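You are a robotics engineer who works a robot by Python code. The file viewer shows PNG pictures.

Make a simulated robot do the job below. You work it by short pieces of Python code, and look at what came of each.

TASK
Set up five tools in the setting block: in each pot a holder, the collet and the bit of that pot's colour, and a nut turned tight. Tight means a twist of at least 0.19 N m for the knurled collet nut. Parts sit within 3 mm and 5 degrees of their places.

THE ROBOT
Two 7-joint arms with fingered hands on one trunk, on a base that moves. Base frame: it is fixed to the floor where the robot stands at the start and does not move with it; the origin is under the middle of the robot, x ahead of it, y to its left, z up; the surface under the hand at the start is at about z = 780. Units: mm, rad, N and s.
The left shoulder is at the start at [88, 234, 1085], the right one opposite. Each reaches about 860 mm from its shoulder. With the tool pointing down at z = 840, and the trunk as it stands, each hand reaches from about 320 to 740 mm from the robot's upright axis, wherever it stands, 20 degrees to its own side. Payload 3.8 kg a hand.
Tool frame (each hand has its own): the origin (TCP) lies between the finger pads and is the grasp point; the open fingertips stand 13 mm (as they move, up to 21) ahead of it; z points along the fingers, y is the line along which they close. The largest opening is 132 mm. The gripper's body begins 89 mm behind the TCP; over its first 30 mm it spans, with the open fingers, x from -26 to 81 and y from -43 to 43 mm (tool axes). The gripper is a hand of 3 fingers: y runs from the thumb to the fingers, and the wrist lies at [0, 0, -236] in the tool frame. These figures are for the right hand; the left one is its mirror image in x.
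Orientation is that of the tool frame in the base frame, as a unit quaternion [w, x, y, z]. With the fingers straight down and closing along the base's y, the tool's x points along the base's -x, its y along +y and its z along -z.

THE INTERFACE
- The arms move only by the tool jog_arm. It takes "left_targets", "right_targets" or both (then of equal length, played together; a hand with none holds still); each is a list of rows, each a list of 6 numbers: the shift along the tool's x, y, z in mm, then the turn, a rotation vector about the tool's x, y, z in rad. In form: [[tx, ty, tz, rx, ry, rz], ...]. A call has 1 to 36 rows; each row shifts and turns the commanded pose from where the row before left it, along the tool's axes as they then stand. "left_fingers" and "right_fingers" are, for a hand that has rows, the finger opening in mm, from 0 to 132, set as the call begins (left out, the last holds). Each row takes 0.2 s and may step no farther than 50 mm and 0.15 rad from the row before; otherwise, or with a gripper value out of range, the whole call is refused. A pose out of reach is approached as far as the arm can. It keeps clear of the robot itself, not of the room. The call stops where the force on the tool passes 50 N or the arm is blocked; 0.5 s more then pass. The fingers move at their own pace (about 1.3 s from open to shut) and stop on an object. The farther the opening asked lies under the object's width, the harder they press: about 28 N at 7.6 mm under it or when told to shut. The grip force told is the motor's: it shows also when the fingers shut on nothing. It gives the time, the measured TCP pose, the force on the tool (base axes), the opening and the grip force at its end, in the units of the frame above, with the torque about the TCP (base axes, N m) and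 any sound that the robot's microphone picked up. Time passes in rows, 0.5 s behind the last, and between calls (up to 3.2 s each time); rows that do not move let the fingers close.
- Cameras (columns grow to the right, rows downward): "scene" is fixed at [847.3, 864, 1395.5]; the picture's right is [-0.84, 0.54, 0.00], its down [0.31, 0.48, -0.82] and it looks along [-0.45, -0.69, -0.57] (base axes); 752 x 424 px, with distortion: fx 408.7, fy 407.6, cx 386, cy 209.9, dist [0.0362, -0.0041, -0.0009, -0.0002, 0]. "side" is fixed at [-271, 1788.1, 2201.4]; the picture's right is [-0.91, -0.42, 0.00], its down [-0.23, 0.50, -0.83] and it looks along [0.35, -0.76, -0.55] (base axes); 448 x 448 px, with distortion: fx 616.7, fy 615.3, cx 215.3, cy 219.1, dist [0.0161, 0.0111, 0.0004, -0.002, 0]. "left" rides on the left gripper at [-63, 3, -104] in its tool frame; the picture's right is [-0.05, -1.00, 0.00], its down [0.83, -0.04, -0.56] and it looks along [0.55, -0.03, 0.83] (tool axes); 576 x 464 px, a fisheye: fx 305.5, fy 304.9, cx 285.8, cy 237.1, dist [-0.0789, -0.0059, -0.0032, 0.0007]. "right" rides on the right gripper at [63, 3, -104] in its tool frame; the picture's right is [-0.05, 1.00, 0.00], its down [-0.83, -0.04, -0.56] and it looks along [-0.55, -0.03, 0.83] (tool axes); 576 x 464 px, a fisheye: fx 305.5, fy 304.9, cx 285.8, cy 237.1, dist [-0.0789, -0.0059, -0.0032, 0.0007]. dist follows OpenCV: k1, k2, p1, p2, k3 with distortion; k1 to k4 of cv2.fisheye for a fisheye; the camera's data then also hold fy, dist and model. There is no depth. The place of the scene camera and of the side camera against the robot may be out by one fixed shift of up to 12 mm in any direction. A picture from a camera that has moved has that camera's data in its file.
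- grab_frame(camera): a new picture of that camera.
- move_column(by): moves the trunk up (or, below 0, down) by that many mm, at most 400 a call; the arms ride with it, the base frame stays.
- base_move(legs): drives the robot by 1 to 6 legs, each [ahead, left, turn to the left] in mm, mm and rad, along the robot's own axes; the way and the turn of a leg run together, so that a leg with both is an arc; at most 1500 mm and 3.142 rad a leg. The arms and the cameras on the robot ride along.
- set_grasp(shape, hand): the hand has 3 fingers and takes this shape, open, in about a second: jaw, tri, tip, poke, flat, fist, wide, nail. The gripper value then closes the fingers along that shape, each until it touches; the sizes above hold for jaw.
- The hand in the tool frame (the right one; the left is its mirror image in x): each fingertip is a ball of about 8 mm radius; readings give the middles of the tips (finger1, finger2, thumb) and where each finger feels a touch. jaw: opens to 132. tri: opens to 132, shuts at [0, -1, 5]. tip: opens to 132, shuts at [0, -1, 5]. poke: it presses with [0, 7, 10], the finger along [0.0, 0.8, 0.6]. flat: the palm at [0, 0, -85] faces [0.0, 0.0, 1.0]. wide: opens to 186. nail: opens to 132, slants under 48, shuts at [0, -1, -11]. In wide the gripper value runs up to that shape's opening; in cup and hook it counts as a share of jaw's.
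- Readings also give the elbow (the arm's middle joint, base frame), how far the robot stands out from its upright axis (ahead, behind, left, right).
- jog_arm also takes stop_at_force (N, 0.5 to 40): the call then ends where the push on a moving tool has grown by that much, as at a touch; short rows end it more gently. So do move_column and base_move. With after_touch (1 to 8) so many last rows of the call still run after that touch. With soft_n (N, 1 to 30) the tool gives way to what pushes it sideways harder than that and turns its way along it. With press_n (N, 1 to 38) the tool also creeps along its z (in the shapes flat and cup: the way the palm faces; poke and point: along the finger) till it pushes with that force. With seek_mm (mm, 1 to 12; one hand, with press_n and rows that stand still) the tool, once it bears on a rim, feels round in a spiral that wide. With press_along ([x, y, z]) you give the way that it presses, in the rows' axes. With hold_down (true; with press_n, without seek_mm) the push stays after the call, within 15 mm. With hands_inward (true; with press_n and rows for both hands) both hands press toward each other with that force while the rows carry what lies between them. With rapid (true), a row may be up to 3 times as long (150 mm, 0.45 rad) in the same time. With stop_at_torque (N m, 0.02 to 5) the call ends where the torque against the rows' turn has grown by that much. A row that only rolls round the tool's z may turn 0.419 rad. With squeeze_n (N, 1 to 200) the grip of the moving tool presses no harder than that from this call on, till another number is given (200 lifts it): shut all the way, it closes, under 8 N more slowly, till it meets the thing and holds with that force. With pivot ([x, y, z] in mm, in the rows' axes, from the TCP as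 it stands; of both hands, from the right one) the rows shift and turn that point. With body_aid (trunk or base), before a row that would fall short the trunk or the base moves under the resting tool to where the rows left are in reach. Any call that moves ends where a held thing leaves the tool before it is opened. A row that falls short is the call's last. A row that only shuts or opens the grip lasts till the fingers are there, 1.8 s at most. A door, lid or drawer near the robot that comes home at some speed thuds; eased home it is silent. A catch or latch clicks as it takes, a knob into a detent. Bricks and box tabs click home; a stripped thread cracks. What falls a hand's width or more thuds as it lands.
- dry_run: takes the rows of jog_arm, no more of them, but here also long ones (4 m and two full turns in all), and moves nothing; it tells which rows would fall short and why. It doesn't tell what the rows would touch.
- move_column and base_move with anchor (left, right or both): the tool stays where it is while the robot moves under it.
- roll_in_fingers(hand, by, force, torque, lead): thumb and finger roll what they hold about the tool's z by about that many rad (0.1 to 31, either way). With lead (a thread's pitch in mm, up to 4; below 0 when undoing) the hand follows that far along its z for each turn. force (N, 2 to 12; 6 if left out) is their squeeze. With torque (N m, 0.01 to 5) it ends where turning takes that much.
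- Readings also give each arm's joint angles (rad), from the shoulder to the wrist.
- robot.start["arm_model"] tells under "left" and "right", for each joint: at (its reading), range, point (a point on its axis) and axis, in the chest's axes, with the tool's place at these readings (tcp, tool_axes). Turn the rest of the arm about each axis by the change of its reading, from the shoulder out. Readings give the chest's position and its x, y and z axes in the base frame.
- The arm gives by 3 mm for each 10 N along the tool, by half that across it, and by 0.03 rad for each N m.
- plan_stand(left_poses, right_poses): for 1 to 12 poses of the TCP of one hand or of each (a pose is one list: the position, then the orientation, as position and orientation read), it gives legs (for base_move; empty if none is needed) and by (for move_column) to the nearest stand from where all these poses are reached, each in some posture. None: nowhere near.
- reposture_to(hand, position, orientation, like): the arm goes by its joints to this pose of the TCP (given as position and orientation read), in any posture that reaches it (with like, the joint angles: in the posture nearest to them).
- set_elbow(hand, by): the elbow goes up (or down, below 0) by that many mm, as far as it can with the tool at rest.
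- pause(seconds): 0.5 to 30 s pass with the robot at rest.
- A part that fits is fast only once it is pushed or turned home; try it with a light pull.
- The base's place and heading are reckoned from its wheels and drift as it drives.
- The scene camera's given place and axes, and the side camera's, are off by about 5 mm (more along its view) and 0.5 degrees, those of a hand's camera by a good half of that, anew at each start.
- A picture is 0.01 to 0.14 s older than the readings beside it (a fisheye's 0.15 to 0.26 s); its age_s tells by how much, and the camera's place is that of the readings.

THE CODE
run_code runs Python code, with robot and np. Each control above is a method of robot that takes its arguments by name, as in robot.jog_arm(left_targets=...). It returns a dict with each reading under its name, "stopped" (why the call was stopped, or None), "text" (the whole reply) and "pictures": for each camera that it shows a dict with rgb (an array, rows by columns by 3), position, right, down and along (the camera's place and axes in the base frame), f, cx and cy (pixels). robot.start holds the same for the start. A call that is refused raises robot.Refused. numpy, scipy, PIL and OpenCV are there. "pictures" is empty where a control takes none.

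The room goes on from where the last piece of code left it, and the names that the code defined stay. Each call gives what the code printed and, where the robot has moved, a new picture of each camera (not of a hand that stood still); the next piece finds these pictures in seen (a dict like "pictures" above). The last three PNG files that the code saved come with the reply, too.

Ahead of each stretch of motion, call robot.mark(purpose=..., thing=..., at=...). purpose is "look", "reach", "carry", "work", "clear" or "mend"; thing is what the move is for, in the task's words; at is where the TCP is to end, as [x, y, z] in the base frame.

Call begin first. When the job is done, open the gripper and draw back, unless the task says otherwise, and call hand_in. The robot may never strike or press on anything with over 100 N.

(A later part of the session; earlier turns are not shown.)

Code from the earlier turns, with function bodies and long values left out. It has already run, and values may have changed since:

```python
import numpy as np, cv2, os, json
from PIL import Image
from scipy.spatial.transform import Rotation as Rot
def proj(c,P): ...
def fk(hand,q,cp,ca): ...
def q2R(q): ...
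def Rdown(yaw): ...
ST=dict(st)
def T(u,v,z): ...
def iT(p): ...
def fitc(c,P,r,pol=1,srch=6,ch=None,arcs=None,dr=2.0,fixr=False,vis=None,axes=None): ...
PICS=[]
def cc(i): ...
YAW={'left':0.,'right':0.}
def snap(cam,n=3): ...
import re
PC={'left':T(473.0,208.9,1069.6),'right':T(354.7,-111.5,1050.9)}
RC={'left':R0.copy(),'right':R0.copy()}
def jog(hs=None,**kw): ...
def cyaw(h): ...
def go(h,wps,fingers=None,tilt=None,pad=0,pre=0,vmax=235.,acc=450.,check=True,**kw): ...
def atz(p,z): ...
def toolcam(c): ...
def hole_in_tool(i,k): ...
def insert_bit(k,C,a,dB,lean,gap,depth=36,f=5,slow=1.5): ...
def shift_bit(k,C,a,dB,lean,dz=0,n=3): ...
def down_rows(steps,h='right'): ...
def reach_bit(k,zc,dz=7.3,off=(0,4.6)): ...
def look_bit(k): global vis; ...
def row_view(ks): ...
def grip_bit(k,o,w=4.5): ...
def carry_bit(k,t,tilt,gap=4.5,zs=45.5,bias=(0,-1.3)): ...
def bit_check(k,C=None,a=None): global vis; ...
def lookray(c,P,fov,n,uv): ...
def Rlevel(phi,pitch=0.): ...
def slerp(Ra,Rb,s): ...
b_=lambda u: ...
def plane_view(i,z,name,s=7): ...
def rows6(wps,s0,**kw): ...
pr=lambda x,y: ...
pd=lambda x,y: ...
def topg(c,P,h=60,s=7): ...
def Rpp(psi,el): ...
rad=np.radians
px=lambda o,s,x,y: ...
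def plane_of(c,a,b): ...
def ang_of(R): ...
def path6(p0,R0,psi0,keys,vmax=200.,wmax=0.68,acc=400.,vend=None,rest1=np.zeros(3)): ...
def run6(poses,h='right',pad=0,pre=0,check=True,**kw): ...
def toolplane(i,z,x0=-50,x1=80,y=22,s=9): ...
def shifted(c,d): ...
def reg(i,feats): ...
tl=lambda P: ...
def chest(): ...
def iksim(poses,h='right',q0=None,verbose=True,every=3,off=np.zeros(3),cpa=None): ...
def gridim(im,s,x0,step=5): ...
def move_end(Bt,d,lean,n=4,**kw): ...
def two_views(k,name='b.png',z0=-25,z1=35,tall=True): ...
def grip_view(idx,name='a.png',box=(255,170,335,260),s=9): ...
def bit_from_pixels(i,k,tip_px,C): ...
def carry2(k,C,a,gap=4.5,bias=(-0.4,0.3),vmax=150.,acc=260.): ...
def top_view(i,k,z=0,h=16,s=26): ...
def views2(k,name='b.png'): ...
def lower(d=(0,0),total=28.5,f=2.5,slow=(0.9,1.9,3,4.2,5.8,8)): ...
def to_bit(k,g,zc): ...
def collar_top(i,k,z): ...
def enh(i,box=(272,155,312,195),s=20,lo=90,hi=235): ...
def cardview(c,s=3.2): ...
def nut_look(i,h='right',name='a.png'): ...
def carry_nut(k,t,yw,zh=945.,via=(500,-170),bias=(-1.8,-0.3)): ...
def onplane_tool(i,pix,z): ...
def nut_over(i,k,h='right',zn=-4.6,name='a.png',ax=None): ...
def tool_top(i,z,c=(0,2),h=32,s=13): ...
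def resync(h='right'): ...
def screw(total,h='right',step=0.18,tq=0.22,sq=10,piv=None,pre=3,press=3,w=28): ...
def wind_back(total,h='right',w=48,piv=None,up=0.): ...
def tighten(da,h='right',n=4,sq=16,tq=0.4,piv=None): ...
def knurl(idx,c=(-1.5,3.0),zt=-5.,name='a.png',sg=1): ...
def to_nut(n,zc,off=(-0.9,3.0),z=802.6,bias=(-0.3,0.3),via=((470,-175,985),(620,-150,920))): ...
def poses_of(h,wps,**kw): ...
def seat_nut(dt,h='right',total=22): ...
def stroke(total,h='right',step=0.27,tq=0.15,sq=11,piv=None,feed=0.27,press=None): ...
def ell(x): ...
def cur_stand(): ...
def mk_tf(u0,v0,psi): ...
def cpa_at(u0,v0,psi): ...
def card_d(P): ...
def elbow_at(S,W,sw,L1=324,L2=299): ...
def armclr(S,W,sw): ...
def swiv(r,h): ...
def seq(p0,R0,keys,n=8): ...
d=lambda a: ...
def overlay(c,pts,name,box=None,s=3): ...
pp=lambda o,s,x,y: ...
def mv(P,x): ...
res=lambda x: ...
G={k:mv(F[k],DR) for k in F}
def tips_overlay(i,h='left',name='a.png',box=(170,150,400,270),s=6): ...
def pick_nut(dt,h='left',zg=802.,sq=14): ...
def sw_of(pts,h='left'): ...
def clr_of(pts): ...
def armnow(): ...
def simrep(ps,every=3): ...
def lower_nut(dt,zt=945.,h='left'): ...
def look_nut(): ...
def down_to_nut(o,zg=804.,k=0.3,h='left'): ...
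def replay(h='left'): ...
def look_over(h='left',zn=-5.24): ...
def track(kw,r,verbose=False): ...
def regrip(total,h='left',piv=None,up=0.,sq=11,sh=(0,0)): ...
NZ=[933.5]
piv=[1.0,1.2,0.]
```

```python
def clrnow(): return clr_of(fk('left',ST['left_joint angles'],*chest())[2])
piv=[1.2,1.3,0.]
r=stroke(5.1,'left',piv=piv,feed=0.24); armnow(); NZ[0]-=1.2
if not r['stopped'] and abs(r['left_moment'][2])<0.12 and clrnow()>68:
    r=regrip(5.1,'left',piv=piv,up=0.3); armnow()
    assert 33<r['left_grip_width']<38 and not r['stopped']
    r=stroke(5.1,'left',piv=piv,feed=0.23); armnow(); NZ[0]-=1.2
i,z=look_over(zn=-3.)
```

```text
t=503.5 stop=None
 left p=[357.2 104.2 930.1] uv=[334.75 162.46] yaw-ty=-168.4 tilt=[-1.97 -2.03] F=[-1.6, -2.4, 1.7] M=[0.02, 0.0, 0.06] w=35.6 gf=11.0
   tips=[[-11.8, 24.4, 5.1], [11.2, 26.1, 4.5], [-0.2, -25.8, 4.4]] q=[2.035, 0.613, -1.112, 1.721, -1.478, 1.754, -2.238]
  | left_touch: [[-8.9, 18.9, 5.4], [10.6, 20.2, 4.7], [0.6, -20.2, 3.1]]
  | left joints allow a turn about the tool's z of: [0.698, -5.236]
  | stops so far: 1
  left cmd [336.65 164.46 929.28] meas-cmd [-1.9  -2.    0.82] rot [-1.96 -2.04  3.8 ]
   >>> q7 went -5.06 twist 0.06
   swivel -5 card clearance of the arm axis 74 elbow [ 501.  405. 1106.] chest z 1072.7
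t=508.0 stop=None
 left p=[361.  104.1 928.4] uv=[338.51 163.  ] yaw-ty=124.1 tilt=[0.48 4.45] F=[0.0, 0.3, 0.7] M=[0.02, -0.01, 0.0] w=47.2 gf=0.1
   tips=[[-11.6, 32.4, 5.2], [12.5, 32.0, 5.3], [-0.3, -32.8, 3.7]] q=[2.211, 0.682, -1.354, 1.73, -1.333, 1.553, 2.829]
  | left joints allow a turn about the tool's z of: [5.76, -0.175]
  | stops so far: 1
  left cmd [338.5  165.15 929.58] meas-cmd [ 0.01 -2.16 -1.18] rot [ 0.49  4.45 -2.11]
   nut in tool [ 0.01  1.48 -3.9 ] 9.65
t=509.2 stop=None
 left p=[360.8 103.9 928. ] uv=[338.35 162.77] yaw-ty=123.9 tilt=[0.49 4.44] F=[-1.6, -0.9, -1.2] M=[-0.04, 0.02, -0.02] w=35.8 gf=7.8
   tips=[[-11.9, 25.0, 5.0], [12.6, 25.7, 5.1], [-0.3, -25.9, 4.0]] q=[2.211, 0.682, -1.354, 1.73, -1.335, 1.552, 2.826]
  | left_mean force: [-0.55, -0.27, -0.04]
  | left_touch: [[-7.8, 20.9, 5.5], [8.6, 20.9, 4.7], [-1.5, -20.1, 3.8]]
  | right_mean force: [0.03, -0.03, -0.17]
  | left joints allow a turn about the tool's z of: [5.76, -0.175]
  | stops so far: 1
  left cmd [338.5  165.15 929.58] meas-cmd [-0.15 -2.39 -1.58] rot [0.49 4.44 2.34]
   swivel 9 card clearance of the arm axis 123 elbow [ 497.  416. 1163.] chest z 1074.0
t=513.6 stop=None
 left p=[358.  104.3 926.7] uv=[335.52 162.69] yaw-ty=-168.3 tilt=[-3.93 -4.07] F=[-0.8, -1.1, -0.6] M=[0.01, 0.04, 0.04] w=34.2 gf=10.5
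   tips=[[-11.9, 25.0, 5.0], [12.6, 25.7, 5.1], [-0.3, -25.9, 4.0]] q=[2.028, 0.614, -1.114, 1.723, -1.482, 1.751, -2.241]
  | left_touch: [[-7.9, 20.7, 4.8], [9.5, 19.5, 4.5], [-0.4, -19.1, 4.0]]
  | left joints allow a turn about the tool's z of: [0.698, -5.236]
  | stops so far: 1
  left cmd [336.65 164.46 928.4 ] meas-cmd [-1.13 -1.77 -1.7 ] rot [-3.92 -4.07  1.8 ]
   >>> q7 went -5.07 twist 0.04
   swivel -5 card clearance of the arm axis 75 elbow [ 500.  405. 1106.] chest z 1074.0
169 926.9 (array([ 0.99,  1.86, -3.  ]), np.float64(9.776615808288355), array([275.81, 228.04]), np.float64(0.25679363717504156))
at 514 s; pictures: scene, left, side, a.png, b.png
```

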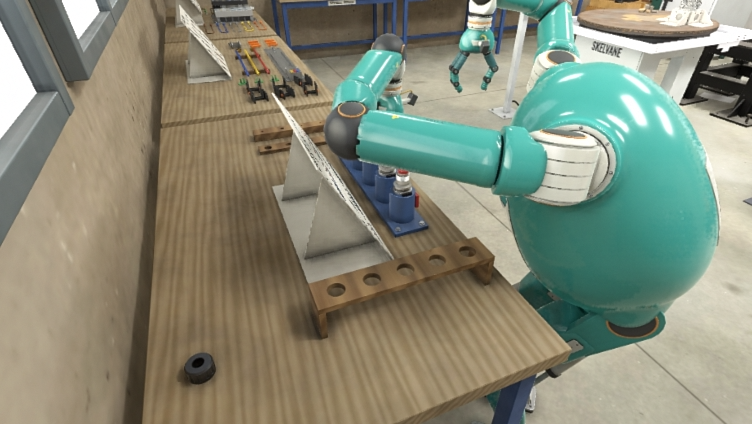

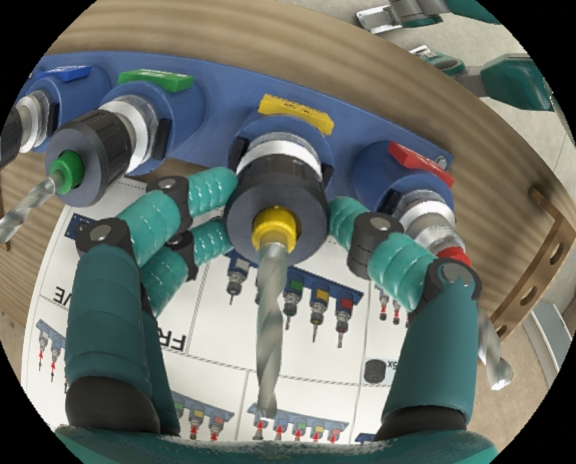

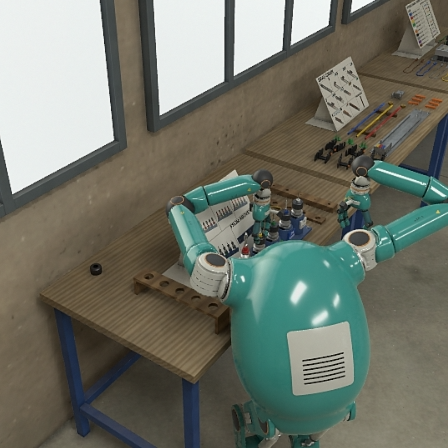

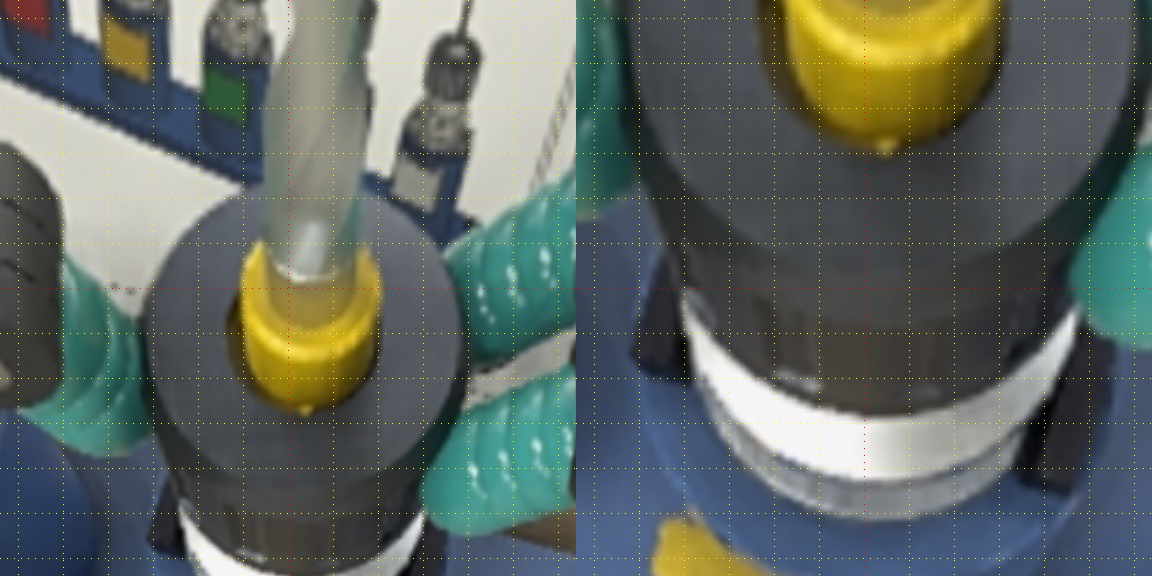

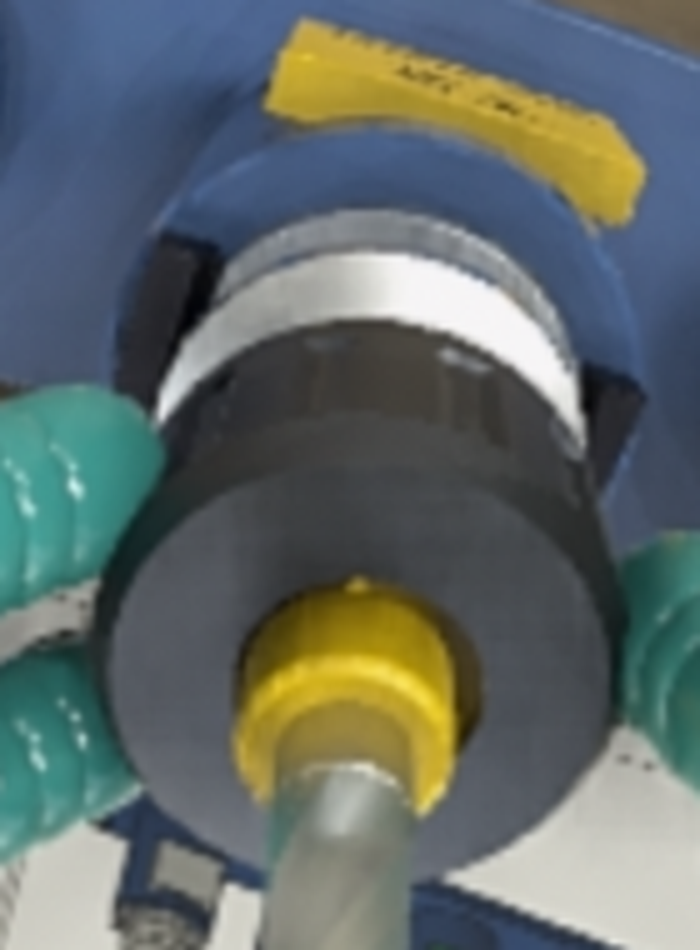

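```python
r=regrip(5.1,'left',piv=piv,up=0.8,sq=15); armnow()
assert 32<r['left_grip_width']<38 and not r['stopped']
r=stroke(4.6,'left',step=0.16,tq=0.16,sq=15,piv=piv,feed=0.2); armnow(); i,z=look_over(zn=-3.)
```

```text
t=518.1 stop=None
 left p=[360.  104.6 928.5] uv=[337.44 163.32] yaw-ty=124.2 tilt=[4.93 3.97] F=[-1.1, 0.5, 0.1] M=[-0.03, 0.0, -0.02] w=47.9 gf=0.0
   tips=[[-11.6, 32.3, 5.4], [12.7, 32.3, 4.7], [0.0, -33.2, 4.3]] q=[2.192, 0.674, -1.353, 1.726, -1.347, 1.553, 2.831]
  | left joints allow a turn about the tool's z of: [5.76, -0.175]
  | stops so far: 1
  left cmd [338.5  165.15 929.2 ] meas-cmd [-1.06 -1.83 -0.7 ] rot [ 4.94  3.96 -3.79]
   nut in tool [-0.77  2.12 -2.6 ] 9.26
t=519.4 stop=None
 left p=[360.1 103.5 928. ] uv=[337.72 162.26] yaw-ty=124.0 tilt=[4.94 3.96] F=[-1.2, -0.8, -0.6] M=[-0.02, 0.0, 0.01] w=35.5 gf=10.7
   tips=[[-11.5, 24.8, 4.8], [12.3, 26.9, 5.0], [0.0, -23.7, 3.5]] q=[2.19, 0.675, -1.353, 1.728, -1.349, 1.553, 2.827]
  | left_mean force: [-0.28, -0.23, 0.07]
  | left_touch: [[-9.3, 21.1, 5.1], [9.1, 21.1, 4.9], [-0.1, -19.0, 4.8]]
  | right_mean force: [-0.11, 0.1, 0.0]
  | left joints allow a turn about the tool's z of: [5.76, -0.175]
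  | stops so far: 1
  left cmd [338.5  165.15 929.2 ] meas-cmd [-0.78 -2.9  -1.2 ] rot [4.93 3.96 0.66]
   swivel 9 card clearance of the arm axis 123 elbow [ 498.  416. 1162.] chest z 1078.4
t=524.4 stop=stopped in row 23 (left hand): the torque grew by the amount asked; the commanded pose is now the measured one
 left p=[358.8 102.2 927.2] uv=[336.66 160.76] yaw-ty=-64.4 tilt=[1.2 1.6] F=[0.1, 0.6, 0.1] M=[-0.02, -0.06, -0.05] w=33.6 gf=15.2
   tips=[[-11.6, 24.6, 4.9], [11.6, 24.9, 5.3], [0.0, -23.7, 3.5]] q=[2.068, 0.625, -1.185, 1.707, -1.449, 1.693, -0.442]
  | left_touch: [[-9.4, 19.1, 4.6], [8.9, 21.4, 5.1], [0.3, -18.8, 4.3]]
  | left joints allow a turn about the tool's z of: [2.443, -3.491]
  | stops so far: 1
  | stopped in row 23 (left hand): the torque grew by the amount asked; the commanded pose is now the measured one
  left cmd [336.66 160.76 927.2 ] meas-cmd [0. 0. 0.] rot [0. 0. 0.]
   >>> q7 went -3.27 twist -0.05
   swivel -1 card clearance of the arm axis 89 elbow [ 500.  406. 1125.] chest z 1079.6
171 927.6 (array([-0.42,  1.77, -3.  ]), np.float64(9.763347712632111), array([276.16, 224.92]), np.float64(1.4624019733702263))
at 524 s; pictures: scene, left, side, a.png, b.png
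```

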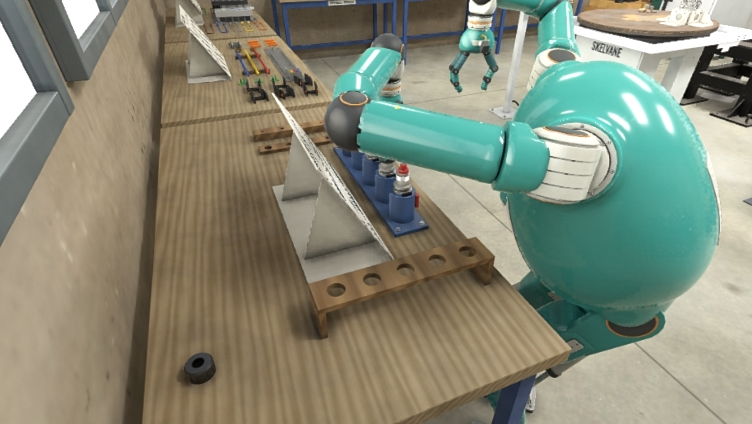

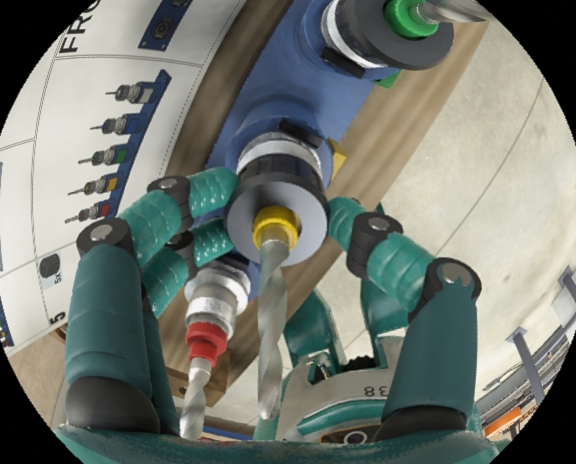

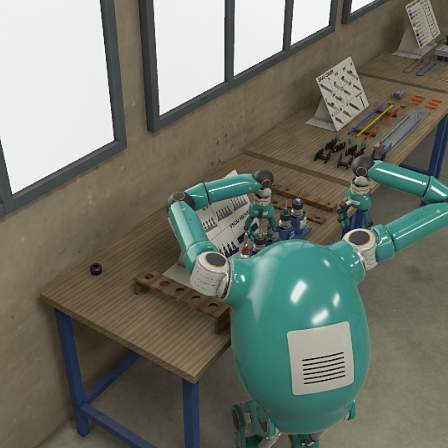

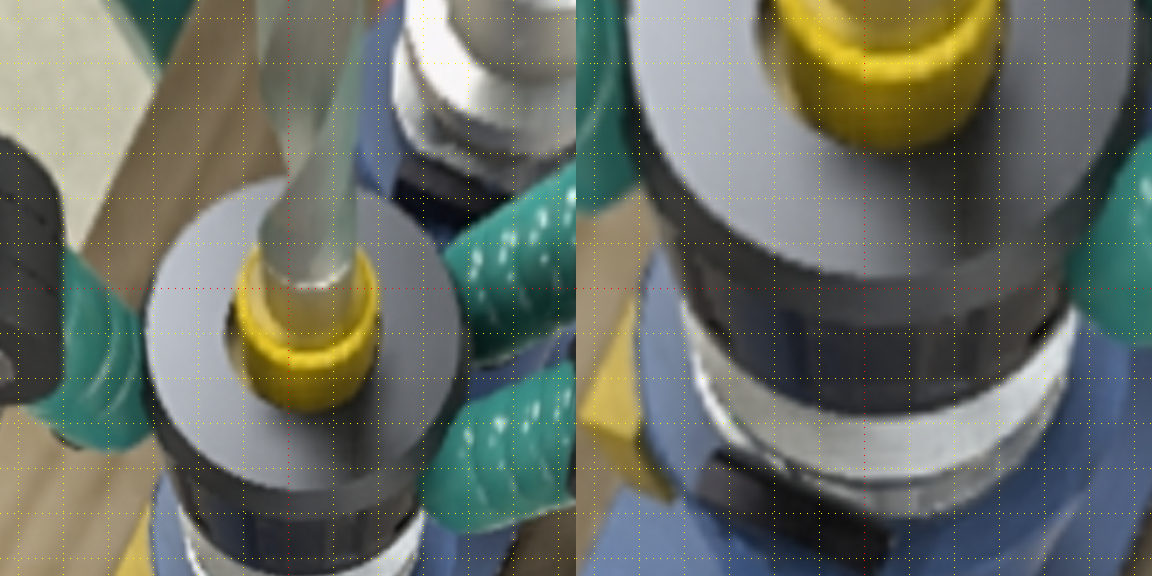

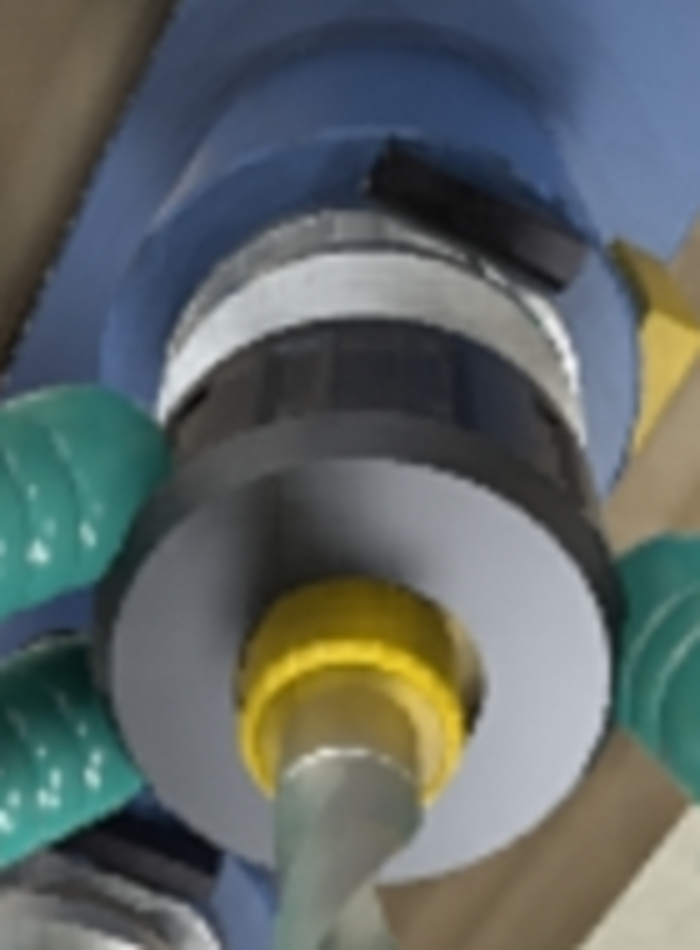

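```python
r=tighten(0.44,'left',n=7,sq=16,tq=0.5,piv=[0.6,1.3,0.]); armnow(); print([l for l in r['text'].split('\n') if 'sound' in l or 'heard' in l or 'crack' in l])
```

```text
t=527.4 stop=None
 left p=[358.4  98.9 927.4] uv=[336.82 157.44] yaw-ty=-89.1 tilt=[-0.43 -5.64] F=[-2.7, -4.7, -0.3] M=[-0.02, -0.01, 0.34] w=33.8 gf=16.5
   tips=[[-11.6, 24.6, 4.9], [12.1, 25.7, 4.5], [0.4, -25.3, 3.9]] q=[2.054, 0.62, -1.166, 1.71, -1.464, 1.705, -0.869]
  | left_touch: [[-7.4, 19.1, 4.7], [10.5, 20.9, 5.5], [2.5, -19.4, 3.5]]
  | left joints allow a turn about the tool's z of: [2.094, -3.84]
  | stops so far: 1
  left cmd [336.28 161.25 927.2 ] meas-cmd [ 0.54 -3.81  0.2 ] rot [-2.22 -6.58 -7.71]
   >>> twist 0.34 []
   swivel -2 card clearance of the arm axis 86 elbow [ 500.  405. 1121.] chest z 1079.5
[]
at 527 s; pictures: scene, left, side
```

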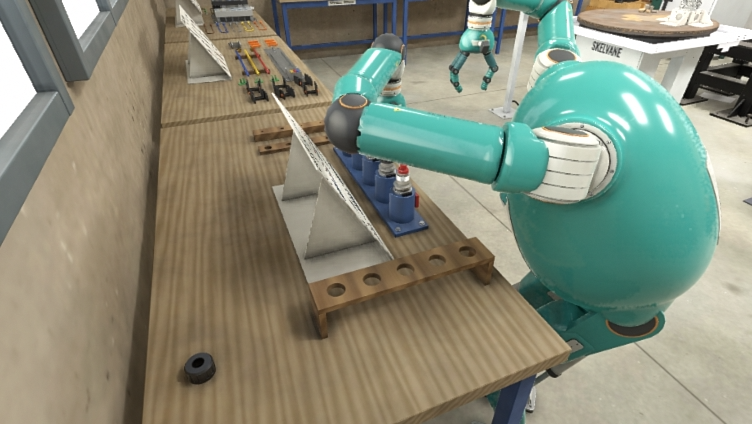

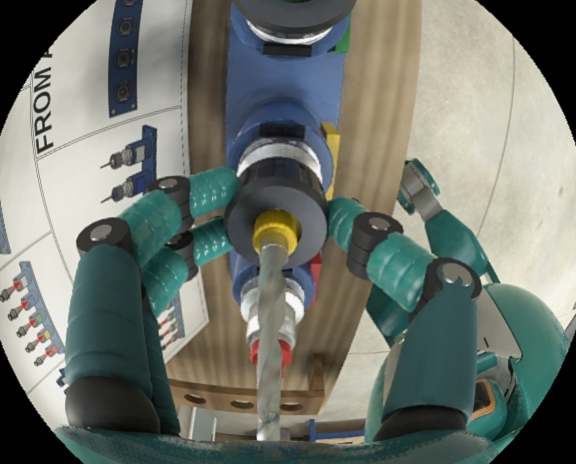

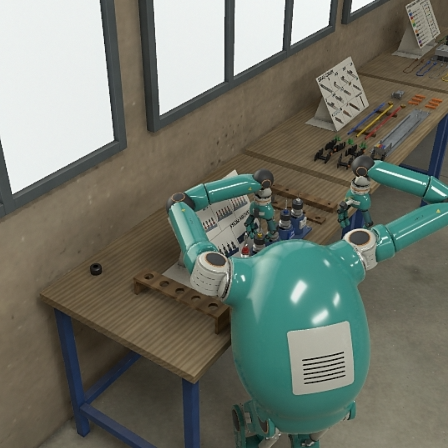

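```python
cs,cd=cc(147),cc(148)
def draw_lines(c,lines,name,box=None,s=2):
    im=Image.fromarray(c['rgb']); box=box or (0,0,im.width,im.height); im=im.crop(box); im=np.array(im.resize((im.width*s,im.height*s),Image.LANCZOS))
    for a,b,col in lines:
        for t in np.linspace(0,1,60):
            q=(proj(c,a+(b-a)*t)-np.array(box[:2])+0.5)*s-0.5
            if np.abs(q).max()<5000: cv2.circle(im,(int(round(q[0])),int(round(q[1]))),1,col,-1)
    Image.fromarray(im).save(name)
L=[(T(885,-450,781),T(885,717,781),(255,0,255))]+[(T(880,-900,z),T(880,800,z),col) for z,col in [(1000,(255,0,0)),(1100,(0,255,0)),(1200,(0,0,255))]]+[(T(880,v,781),T(880,v,1400),(255,255,0)) for v in (0,512)]
draw_lines(cs,L,'a.png',(0,0,400,424),2); draw_lines(cd,L,'b.png',None,2)
```

```text
at 527 s; pictures: a.png, b.png
```

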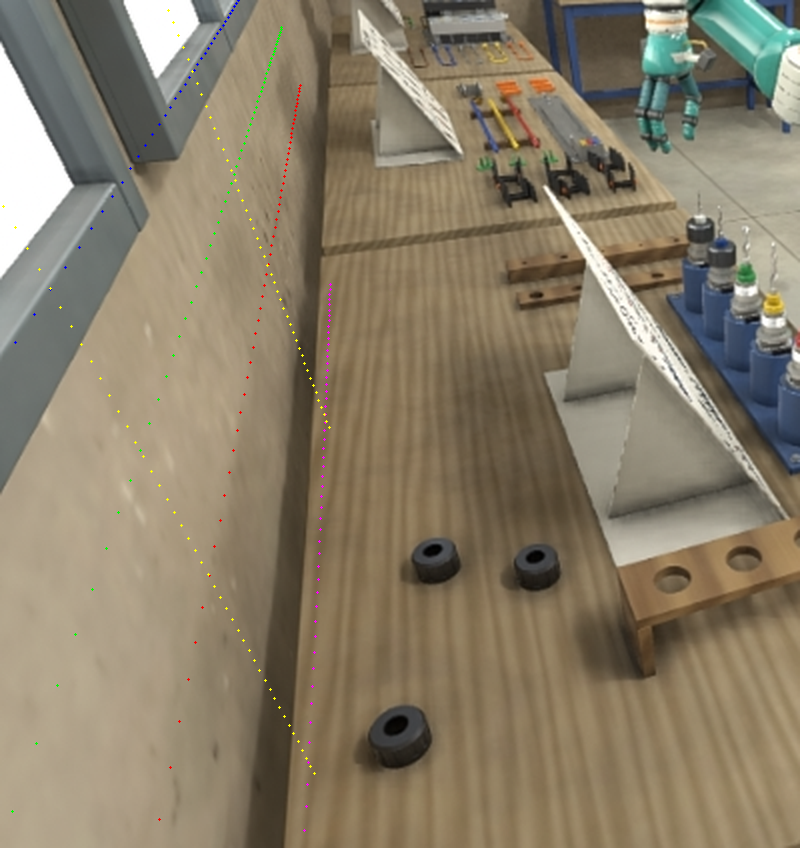

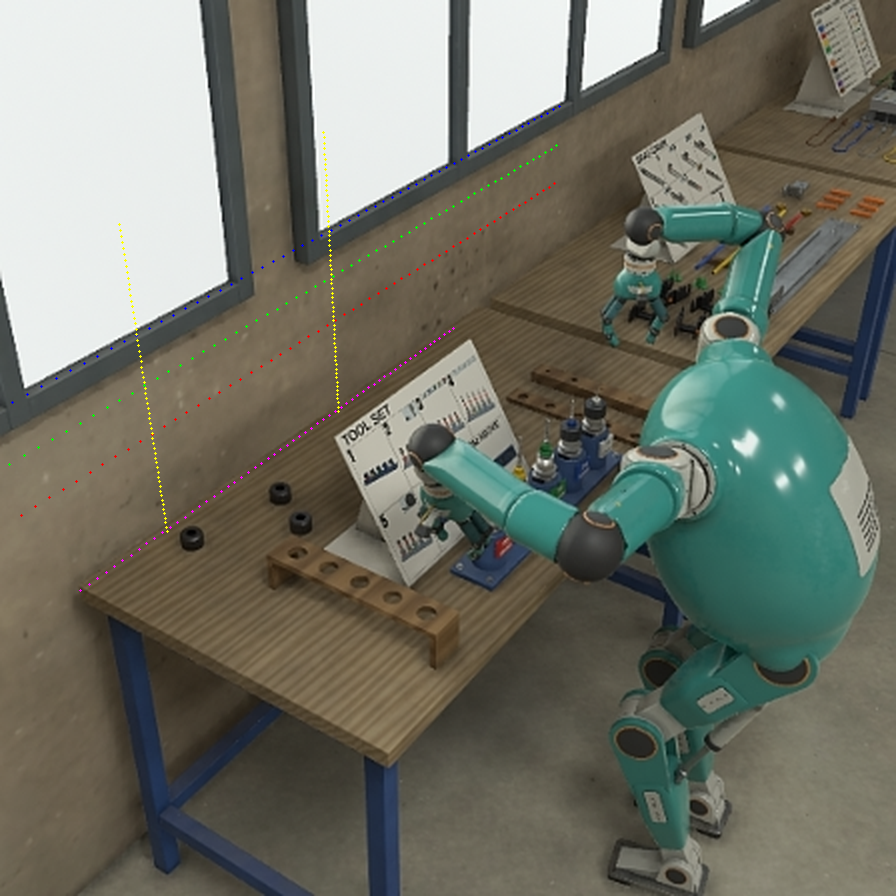

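```python
p=PC['left'].copy(); YAW['left']=d(-89); y=cyaw('left'); y5=d(92)
n5=atz(G['n5'],0)+T(-1.3,0,0); t5=n5-Rdown(y5)@np.array([0.6,1.5,0])
robot.mark(purpose='clear',thing='nut on the yellow holder',at=[float(a) for a in atz(p,1038)])
r=go('left',[(atz(p,947),y,90,5),(atz(p,1038),y+rad(14),220,0)],fingers=56,pre=2); armnow()
robot.mark(purpose='reach',thing='nut for the red holder',at=[float(a) for a in atz(t5,802)])
wps=[(T(385,320,1042),y+rad(50),235,70),(T(485,512,1034),y+rad(95),235,70),(T(680,530,955),y+rad(145),235,80),(atz(t5,868),y5-rad(2),200,30),(atz(t5,828),y5,100,0)]
ps=poses_of('left',wps); P=np.array([iT(x[0]) for x in ps]); print('TCP to card',card_d(P-np.array([0,9.5,0])).min()); simrep(ps,4)
r=go('left',wps,pad=1); armnow(); o=look_nut()
```

```text
t=531.0 stop=None
 left p=[ 358.4  102.4 1038.2] uv=[336.23 160.89] yaw-ty=-75.8 tilt=[1.24 4.3 ] F=[0.3, 0.1, -0.9] M=[0.03, -0.01, 0.01] w=55.6 gf=0.1
   tips=[[-12.2, 35.1, 4.7], [11.9, 36.5, 5.3], [0.2, -36.5, 3.3]] q=[2.316, 0.66, -1.192, 1.567, -1.225, 1.773, -0.71]
  | left joints allow a turn about the tool's z of: [2.269, -4.014]
  | stops so far: 1
  left cmd [ 336.28  161.25 1038.  ] meas-cmd [-0.04 -0.36  0.2 ] rot [1.24 4.3  3.11]
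   swivel 5 card clearance of the arm axis 169 elbow [ 480.  412. 1206.] chest z 1080.0
TCP to card 97.47943289679854
0 [ 339.  169. 1038.] [ 2.31  0.69 -1.19  1.61 -1.22  1.77 -0.66] sw 5 clr 167
4 [ 377.  292. 1041.] [ 2.28  1.09 -1.15  2.02 -1.08  1.74 -0.15] sw 5 clr 201
8 [ 442.  429. 1037.] [ 2.23  1.62 -1.14  2.26 -0.99  1.76  0.11] sw 2 clr 242
12 [ 533.  516. 1014.] [ 2.1   1.96 -1.24  2.16 -1.12  1.75  0.18] sw 1 clr 229
16 [657. 527. 963.] [ 1.96  1.86 -1.37  1.77 -1.29  1.63  0.37] sw 7 clr 219
20 [767. 527. 899.] [ 1.86  1.62 -1.46  1.27 -1.33  1.5   0.56] sw 14 clr 247
24 [814. 525. 828.] [ 1.74  1.43 -1.5   0.94 -1.29  1.39  0.62] sw 19 clr 236
24 [814. 525. 828.] [ 1.74  1.43 -1.5   0.94 -1.29  1.39  0.62] sw 19 clr 236
t=536.4 stop=None
 left p=[890.3 380.3 828.2] uv=[814.18 523.81] yaw-ty=92.2 tilt=[-2.82  0.18] F=[0.0, -0.2, -1.0] M=[0.01, 0.0, -0.03] w=55.6 gf=0.0
   tips=[[-12.2, 35.1, 4.7], [11.9, 36.5, 5.3], [0.2, -36.5, 3.3]] q=[1.745, 1.421, -1.496, 0.934, -1.288, 1.396, 0.628]
  | left joints allow a turn about the tool's z of: [3.665, -2.443]
  | stops so far: 1
  left cmd [814.36 524.96 828.  ] meas-cmd [-0.18 -1.15  0.2 ] rot [-2.82  0.19 -4.29]
   swivel 19 card clearance of the arm axis 235 elbow [ 554.  663. 1110.] chest z 1080.0
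172 828.7 (array([-0.2 ,  3.05, 22.15]), np.float64(9.266735513713648), array([274.64, 196.1 ]), np.float64(0.14959512472475847))
at 536 s; pictures: scene, left, side, a.png
```

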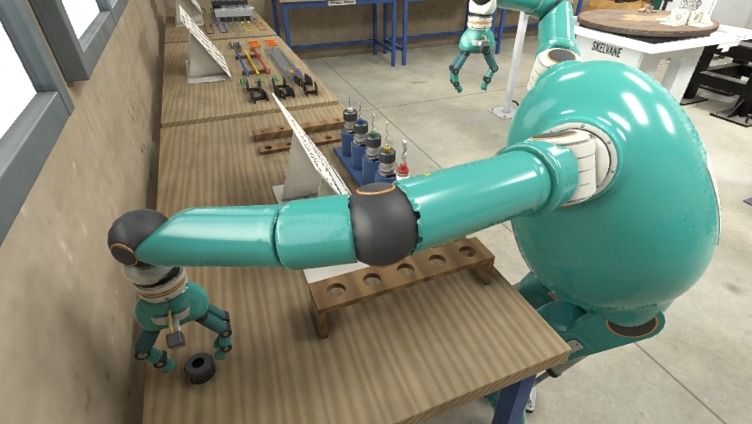

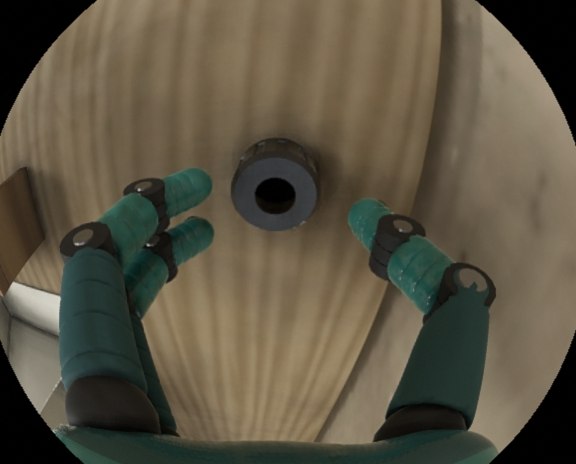

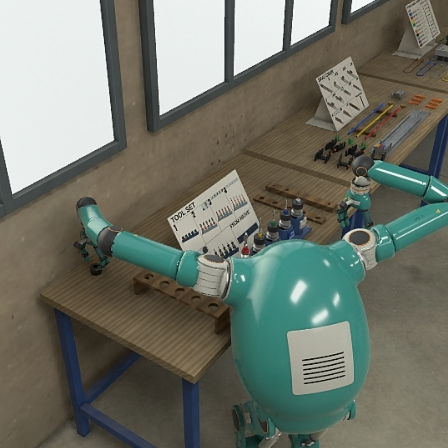

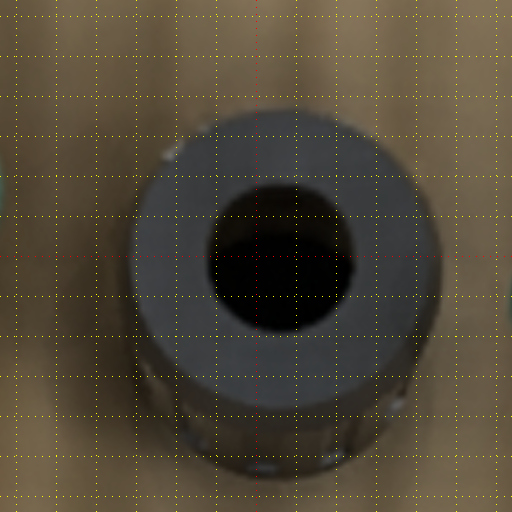

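```python
r=pick_nut((0.9,0.8),zg=802.5); o=look_nut()
if abs(o[0]+0.6)<2.2 and abs(o[1]-2.0)<2.5:
    r=jog(left_targets=[[0.]*6],left_fingers=28,squeeze_n=14); o=look_nut()
```

```text
t=537.7 stop=None
 left p=[888.7 379.2 802.7] uv=[812.78 522.46] yaw-ty=92.2 tilt=[-2.82  0.18] F=[-0.4, 0.4, -0.1] M=[-0.03, 0.05, 0.0] w=55.6 gf=0.0
   tips=[[-12.2, 35.1, 4.7], [11.9, 36.5, 5.3], [0.2, -36.5, 3.3]] q=[1.698, 1.4, -1.496, 0.923, -1.279, 1.347, 0.623]
  | left joints allow a turn about the tool's z of: [3.665, -2.443]
  | stops so far: 1
  left cmd [813.59 524.04 802.3 ] meas-cmd [-0.81 -1.58  0.4 ] rot [-2.82  0.19 -2.97]
173 802.6 (array([-1.26,  1.76, -3.86]), np.float64(9.345274032978582), array([276.19, 224.24]), np.float64(0.15660183153070895))
t=538.9 stop=None
 left p=[888.7 379.4 802.5] uv=[812.75 522.66] yaw-ty=92.2 tilt=[-2.82  0.18] F=[-0.8, 0.4, -0.7] M=[0.0, -0.01, -0.01] w=36.3 gf=14.0
   tips=[[-11.7, 25.0, 5.3], [11.8, 25.5, 4.6], [-0.6, -25.1, 4.1]] q=[1.698, 1.4, -1.496, 0.923, -1.281, 1.347, 0.623]
  | left_mean force: [-0.23, 0.05, 0.19]
  | left_touch: [[-9.1, 19.7, 5.4], [8.7, 21.7, 4.7], [1.4, -19.6, 4.1]]
  | right_mean force: [-0.19, -0.12, 0.11]
  | left joints allow a turn about the tool's z of: [3.665, -2.443]
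  | stops so far: 1
  left cmd [813.59 524.04 802.3 ] meas-cmd [-0.84 -1.38  0.2 ] rot [-2.82  0.19 -2.97]
174 802.4 (array([-0.15,  2.  , -4.07]), np.float64(9.538524552111769), array([275.45, 226.98]), np.float64(0.17069487238360276))
at 539 s; pictures: scene, left, side, a.png
```

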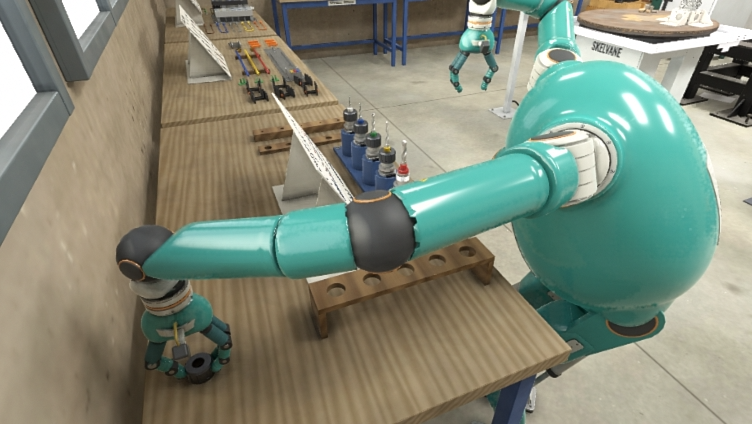

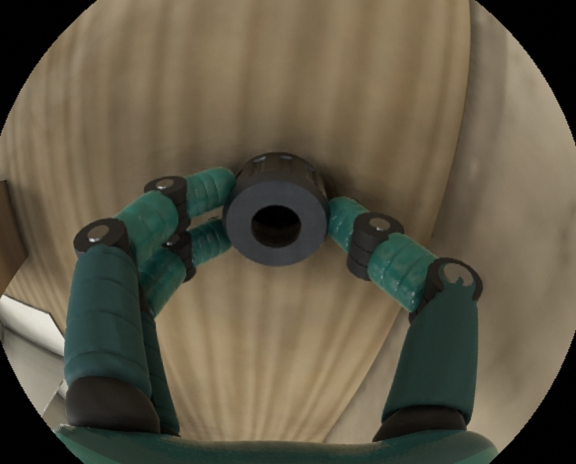

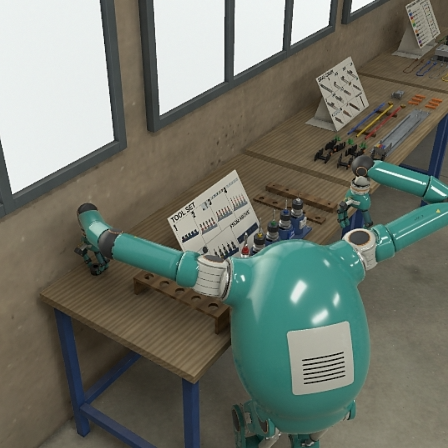

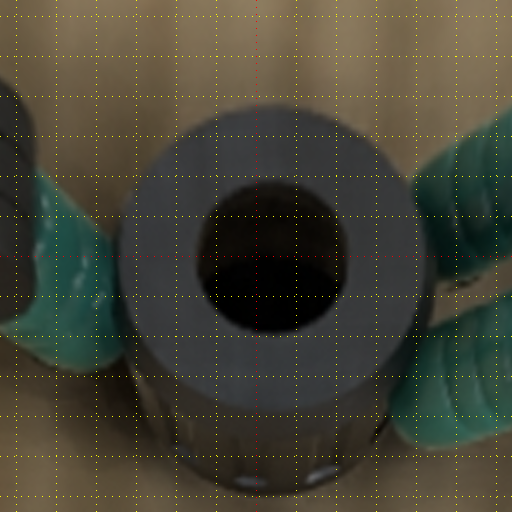

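```python
NT=np.array([0.3,1.5,0.]); p=PC['left'].copy(); y=cyaw('left'); yR_=d(110)
axR=T(336.8,258.0,0); tR=axR-Rdown(yR_)@NT
wps=[(atz(p,842),y,130,22),(T(680,528,955),d(96),235,80),(T(480,503,1038),d(102),235,70),(T(362,310,1047),d(108),235,40),(atz(tR,1047),yR_,200,12),(atz(tR,1032),yR_,70,0)]
ps=poses_of('left',wps); P=np.array([iT(x[0]) for x in ps]); print('TCP to card',card_d(P-np.array([0,9.5,0])).min()); simrep(ps,4)
robot.mark(purpose='carry',thing='nut for the red holder',at=[float(a) for a in atz(tR,931)])
r=go('left',wps,pad=1); armnow(); i,z=look_over(zn=-4.1)
```

```text
TCP to card 102.03671794786302
0 [814. 524. 812.] [ 1.71  1.41 -1.49  0.94 -1.29  1.36  0.63] sw 20 clr 234
4 [721. 526. 920.] [ 1.9   1.73 -1.45  1.51 -1.32  1.52  0.99] sw 12 clr 232
8 [ 562.  513. 1004.] [ 2.1   1.93 -1.3   2.08 -1.17  1.73  1.53] sw 2 clr 218
12 [ 427.  416. 1042.] [ 2.28  1.56 -1.17  2.26 -0.97  1.75  2.25] sw 3 clr 246
16 [ 345.  273. 1047.] [ 2.39  1.01 -1.24  1.99 -1.04  1.67  2.61] sw 11 clr 216
18 [ 338.  259. 1032.] [ 2.37  0.96 -1.27  1.98 -1.08  1.64  2.64] sw 11 clr 205
t=543.0 stop=None
 left p=[ 375.2  195.9 1030.3] uv=[337.16 255.88] yaw-ty=110.0 tilt=[-2.56 -3.07] F=[-0.6, -0.2, -1.9] M=[-0.02, -0.01, -0.03] w=35.8 gf=14.2
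   tips=[[-11.7, 25.0, 5.3], [11.8, 25.5, 4.6], [-0.6, -25.1, 4.1]] q=[2.41, 0.955, -1.304, 1.967, -1.059, 1.621, 2.625]
  | left_touch: [[-8.6, 20.6, 5.1], [8.8, 21.7, 5.6], [1.1, -19.3, 4.0]]
  | left joints allow a turn about the tool's z of: [5.76, -0.698]
  | stops so far: 1
  left cmd [ 338.11  258.79 1032.  ] meas-cmd [-0.95 -2.92 -1.7 ] rot [-2.56 -3.07 -0.25]
   swivel 13 card clearance of the arm axis 209 elbow [ 510.  499. 1237.] chest z 1076.5
175 1030.4 (array([ 0.06,  2.01, -4.1 ]), np.float64(9.537736774370115), array([275.4 , 227.49]), np.float64(0.2920057947001601))
at 543 s; pictures: scene, left, side, a.png, b.png
```

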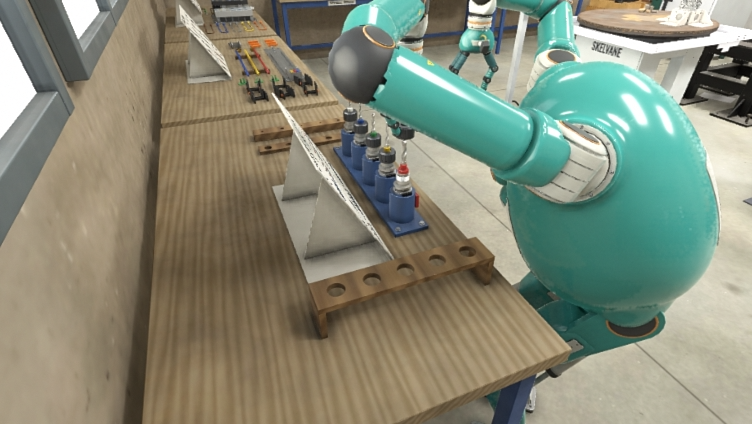

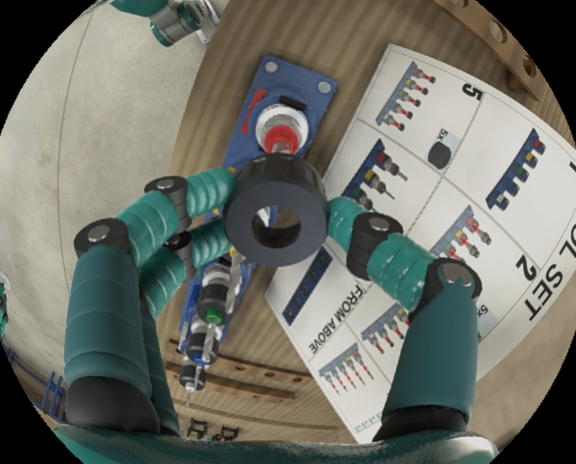

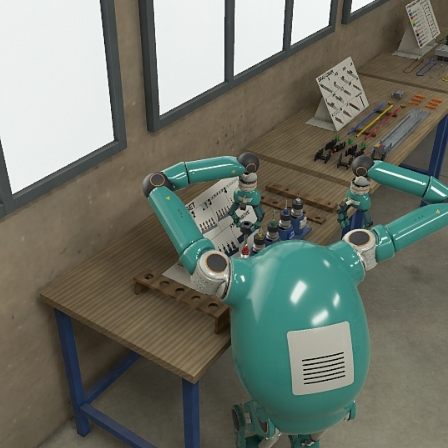

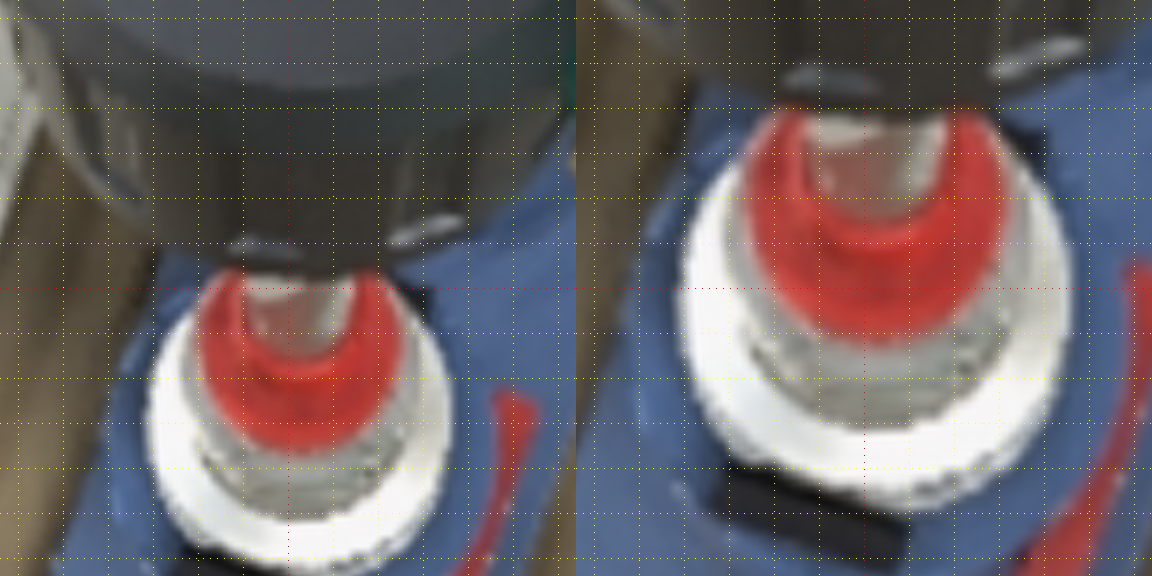

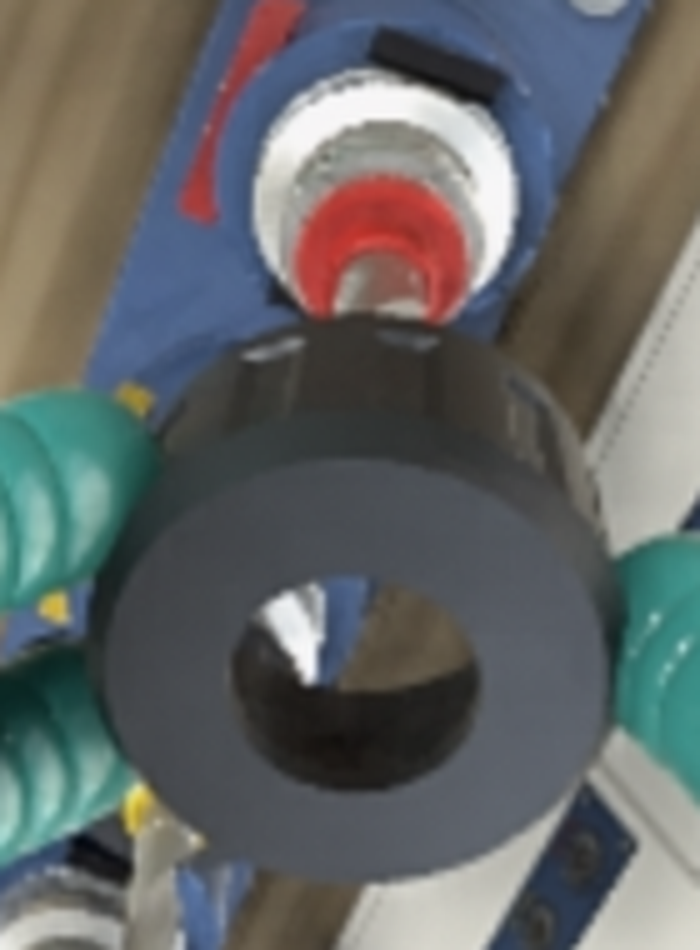

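```python
r=lower_nut((-1.0,-1.8),946.); armnow(); i,z=look_over(zn=-4.1)
```

```text
t=545.7 stop=None
 left p=[378.7 197.9 948.8] uv=[340.28 258.44] yaw-ty=110.0 tilt=[-2.82 -0.26] F=[1.0, 0.5, -0.9] M=[0.02, 0.01, 0.02] w=35.8 gf=14.1
   tips=[[-11.7, 25.0, 5.3], [11.8, 25.5, 4.6], [-0.6, -25.1, 4.1]] q=[2.269, 0.946, -1.391, 2.094, -1.234, 1.477, 2.681]
  | left_touch: [[-8.5, 19.7, 5.1], [9.2, 21.3, 4.6], [0.5, -19.6, 3.9]]
  | left joints allow a turn about the tool's z of: [5.76, -0.349]
  | stops so far: 1
  left cmd [339.46 260.35 947.7 ] meas-cmd [ 0.82 -1.91  1.1 ] rot [-2.82 -0.26 -0.25]
   swivel 14 card clearance of the arm axis 165 elbow [ 524.  493. 1202.] chest z 1079.9
176 948.0 (array([-0.04,  1.99, -4.1 ]), np.float64(9.559728540304457), array([275.46, 227.28]), np.float64(0.30174524228130273))
at 546 s; pictures: scene, left, side, a.png, b.png
```

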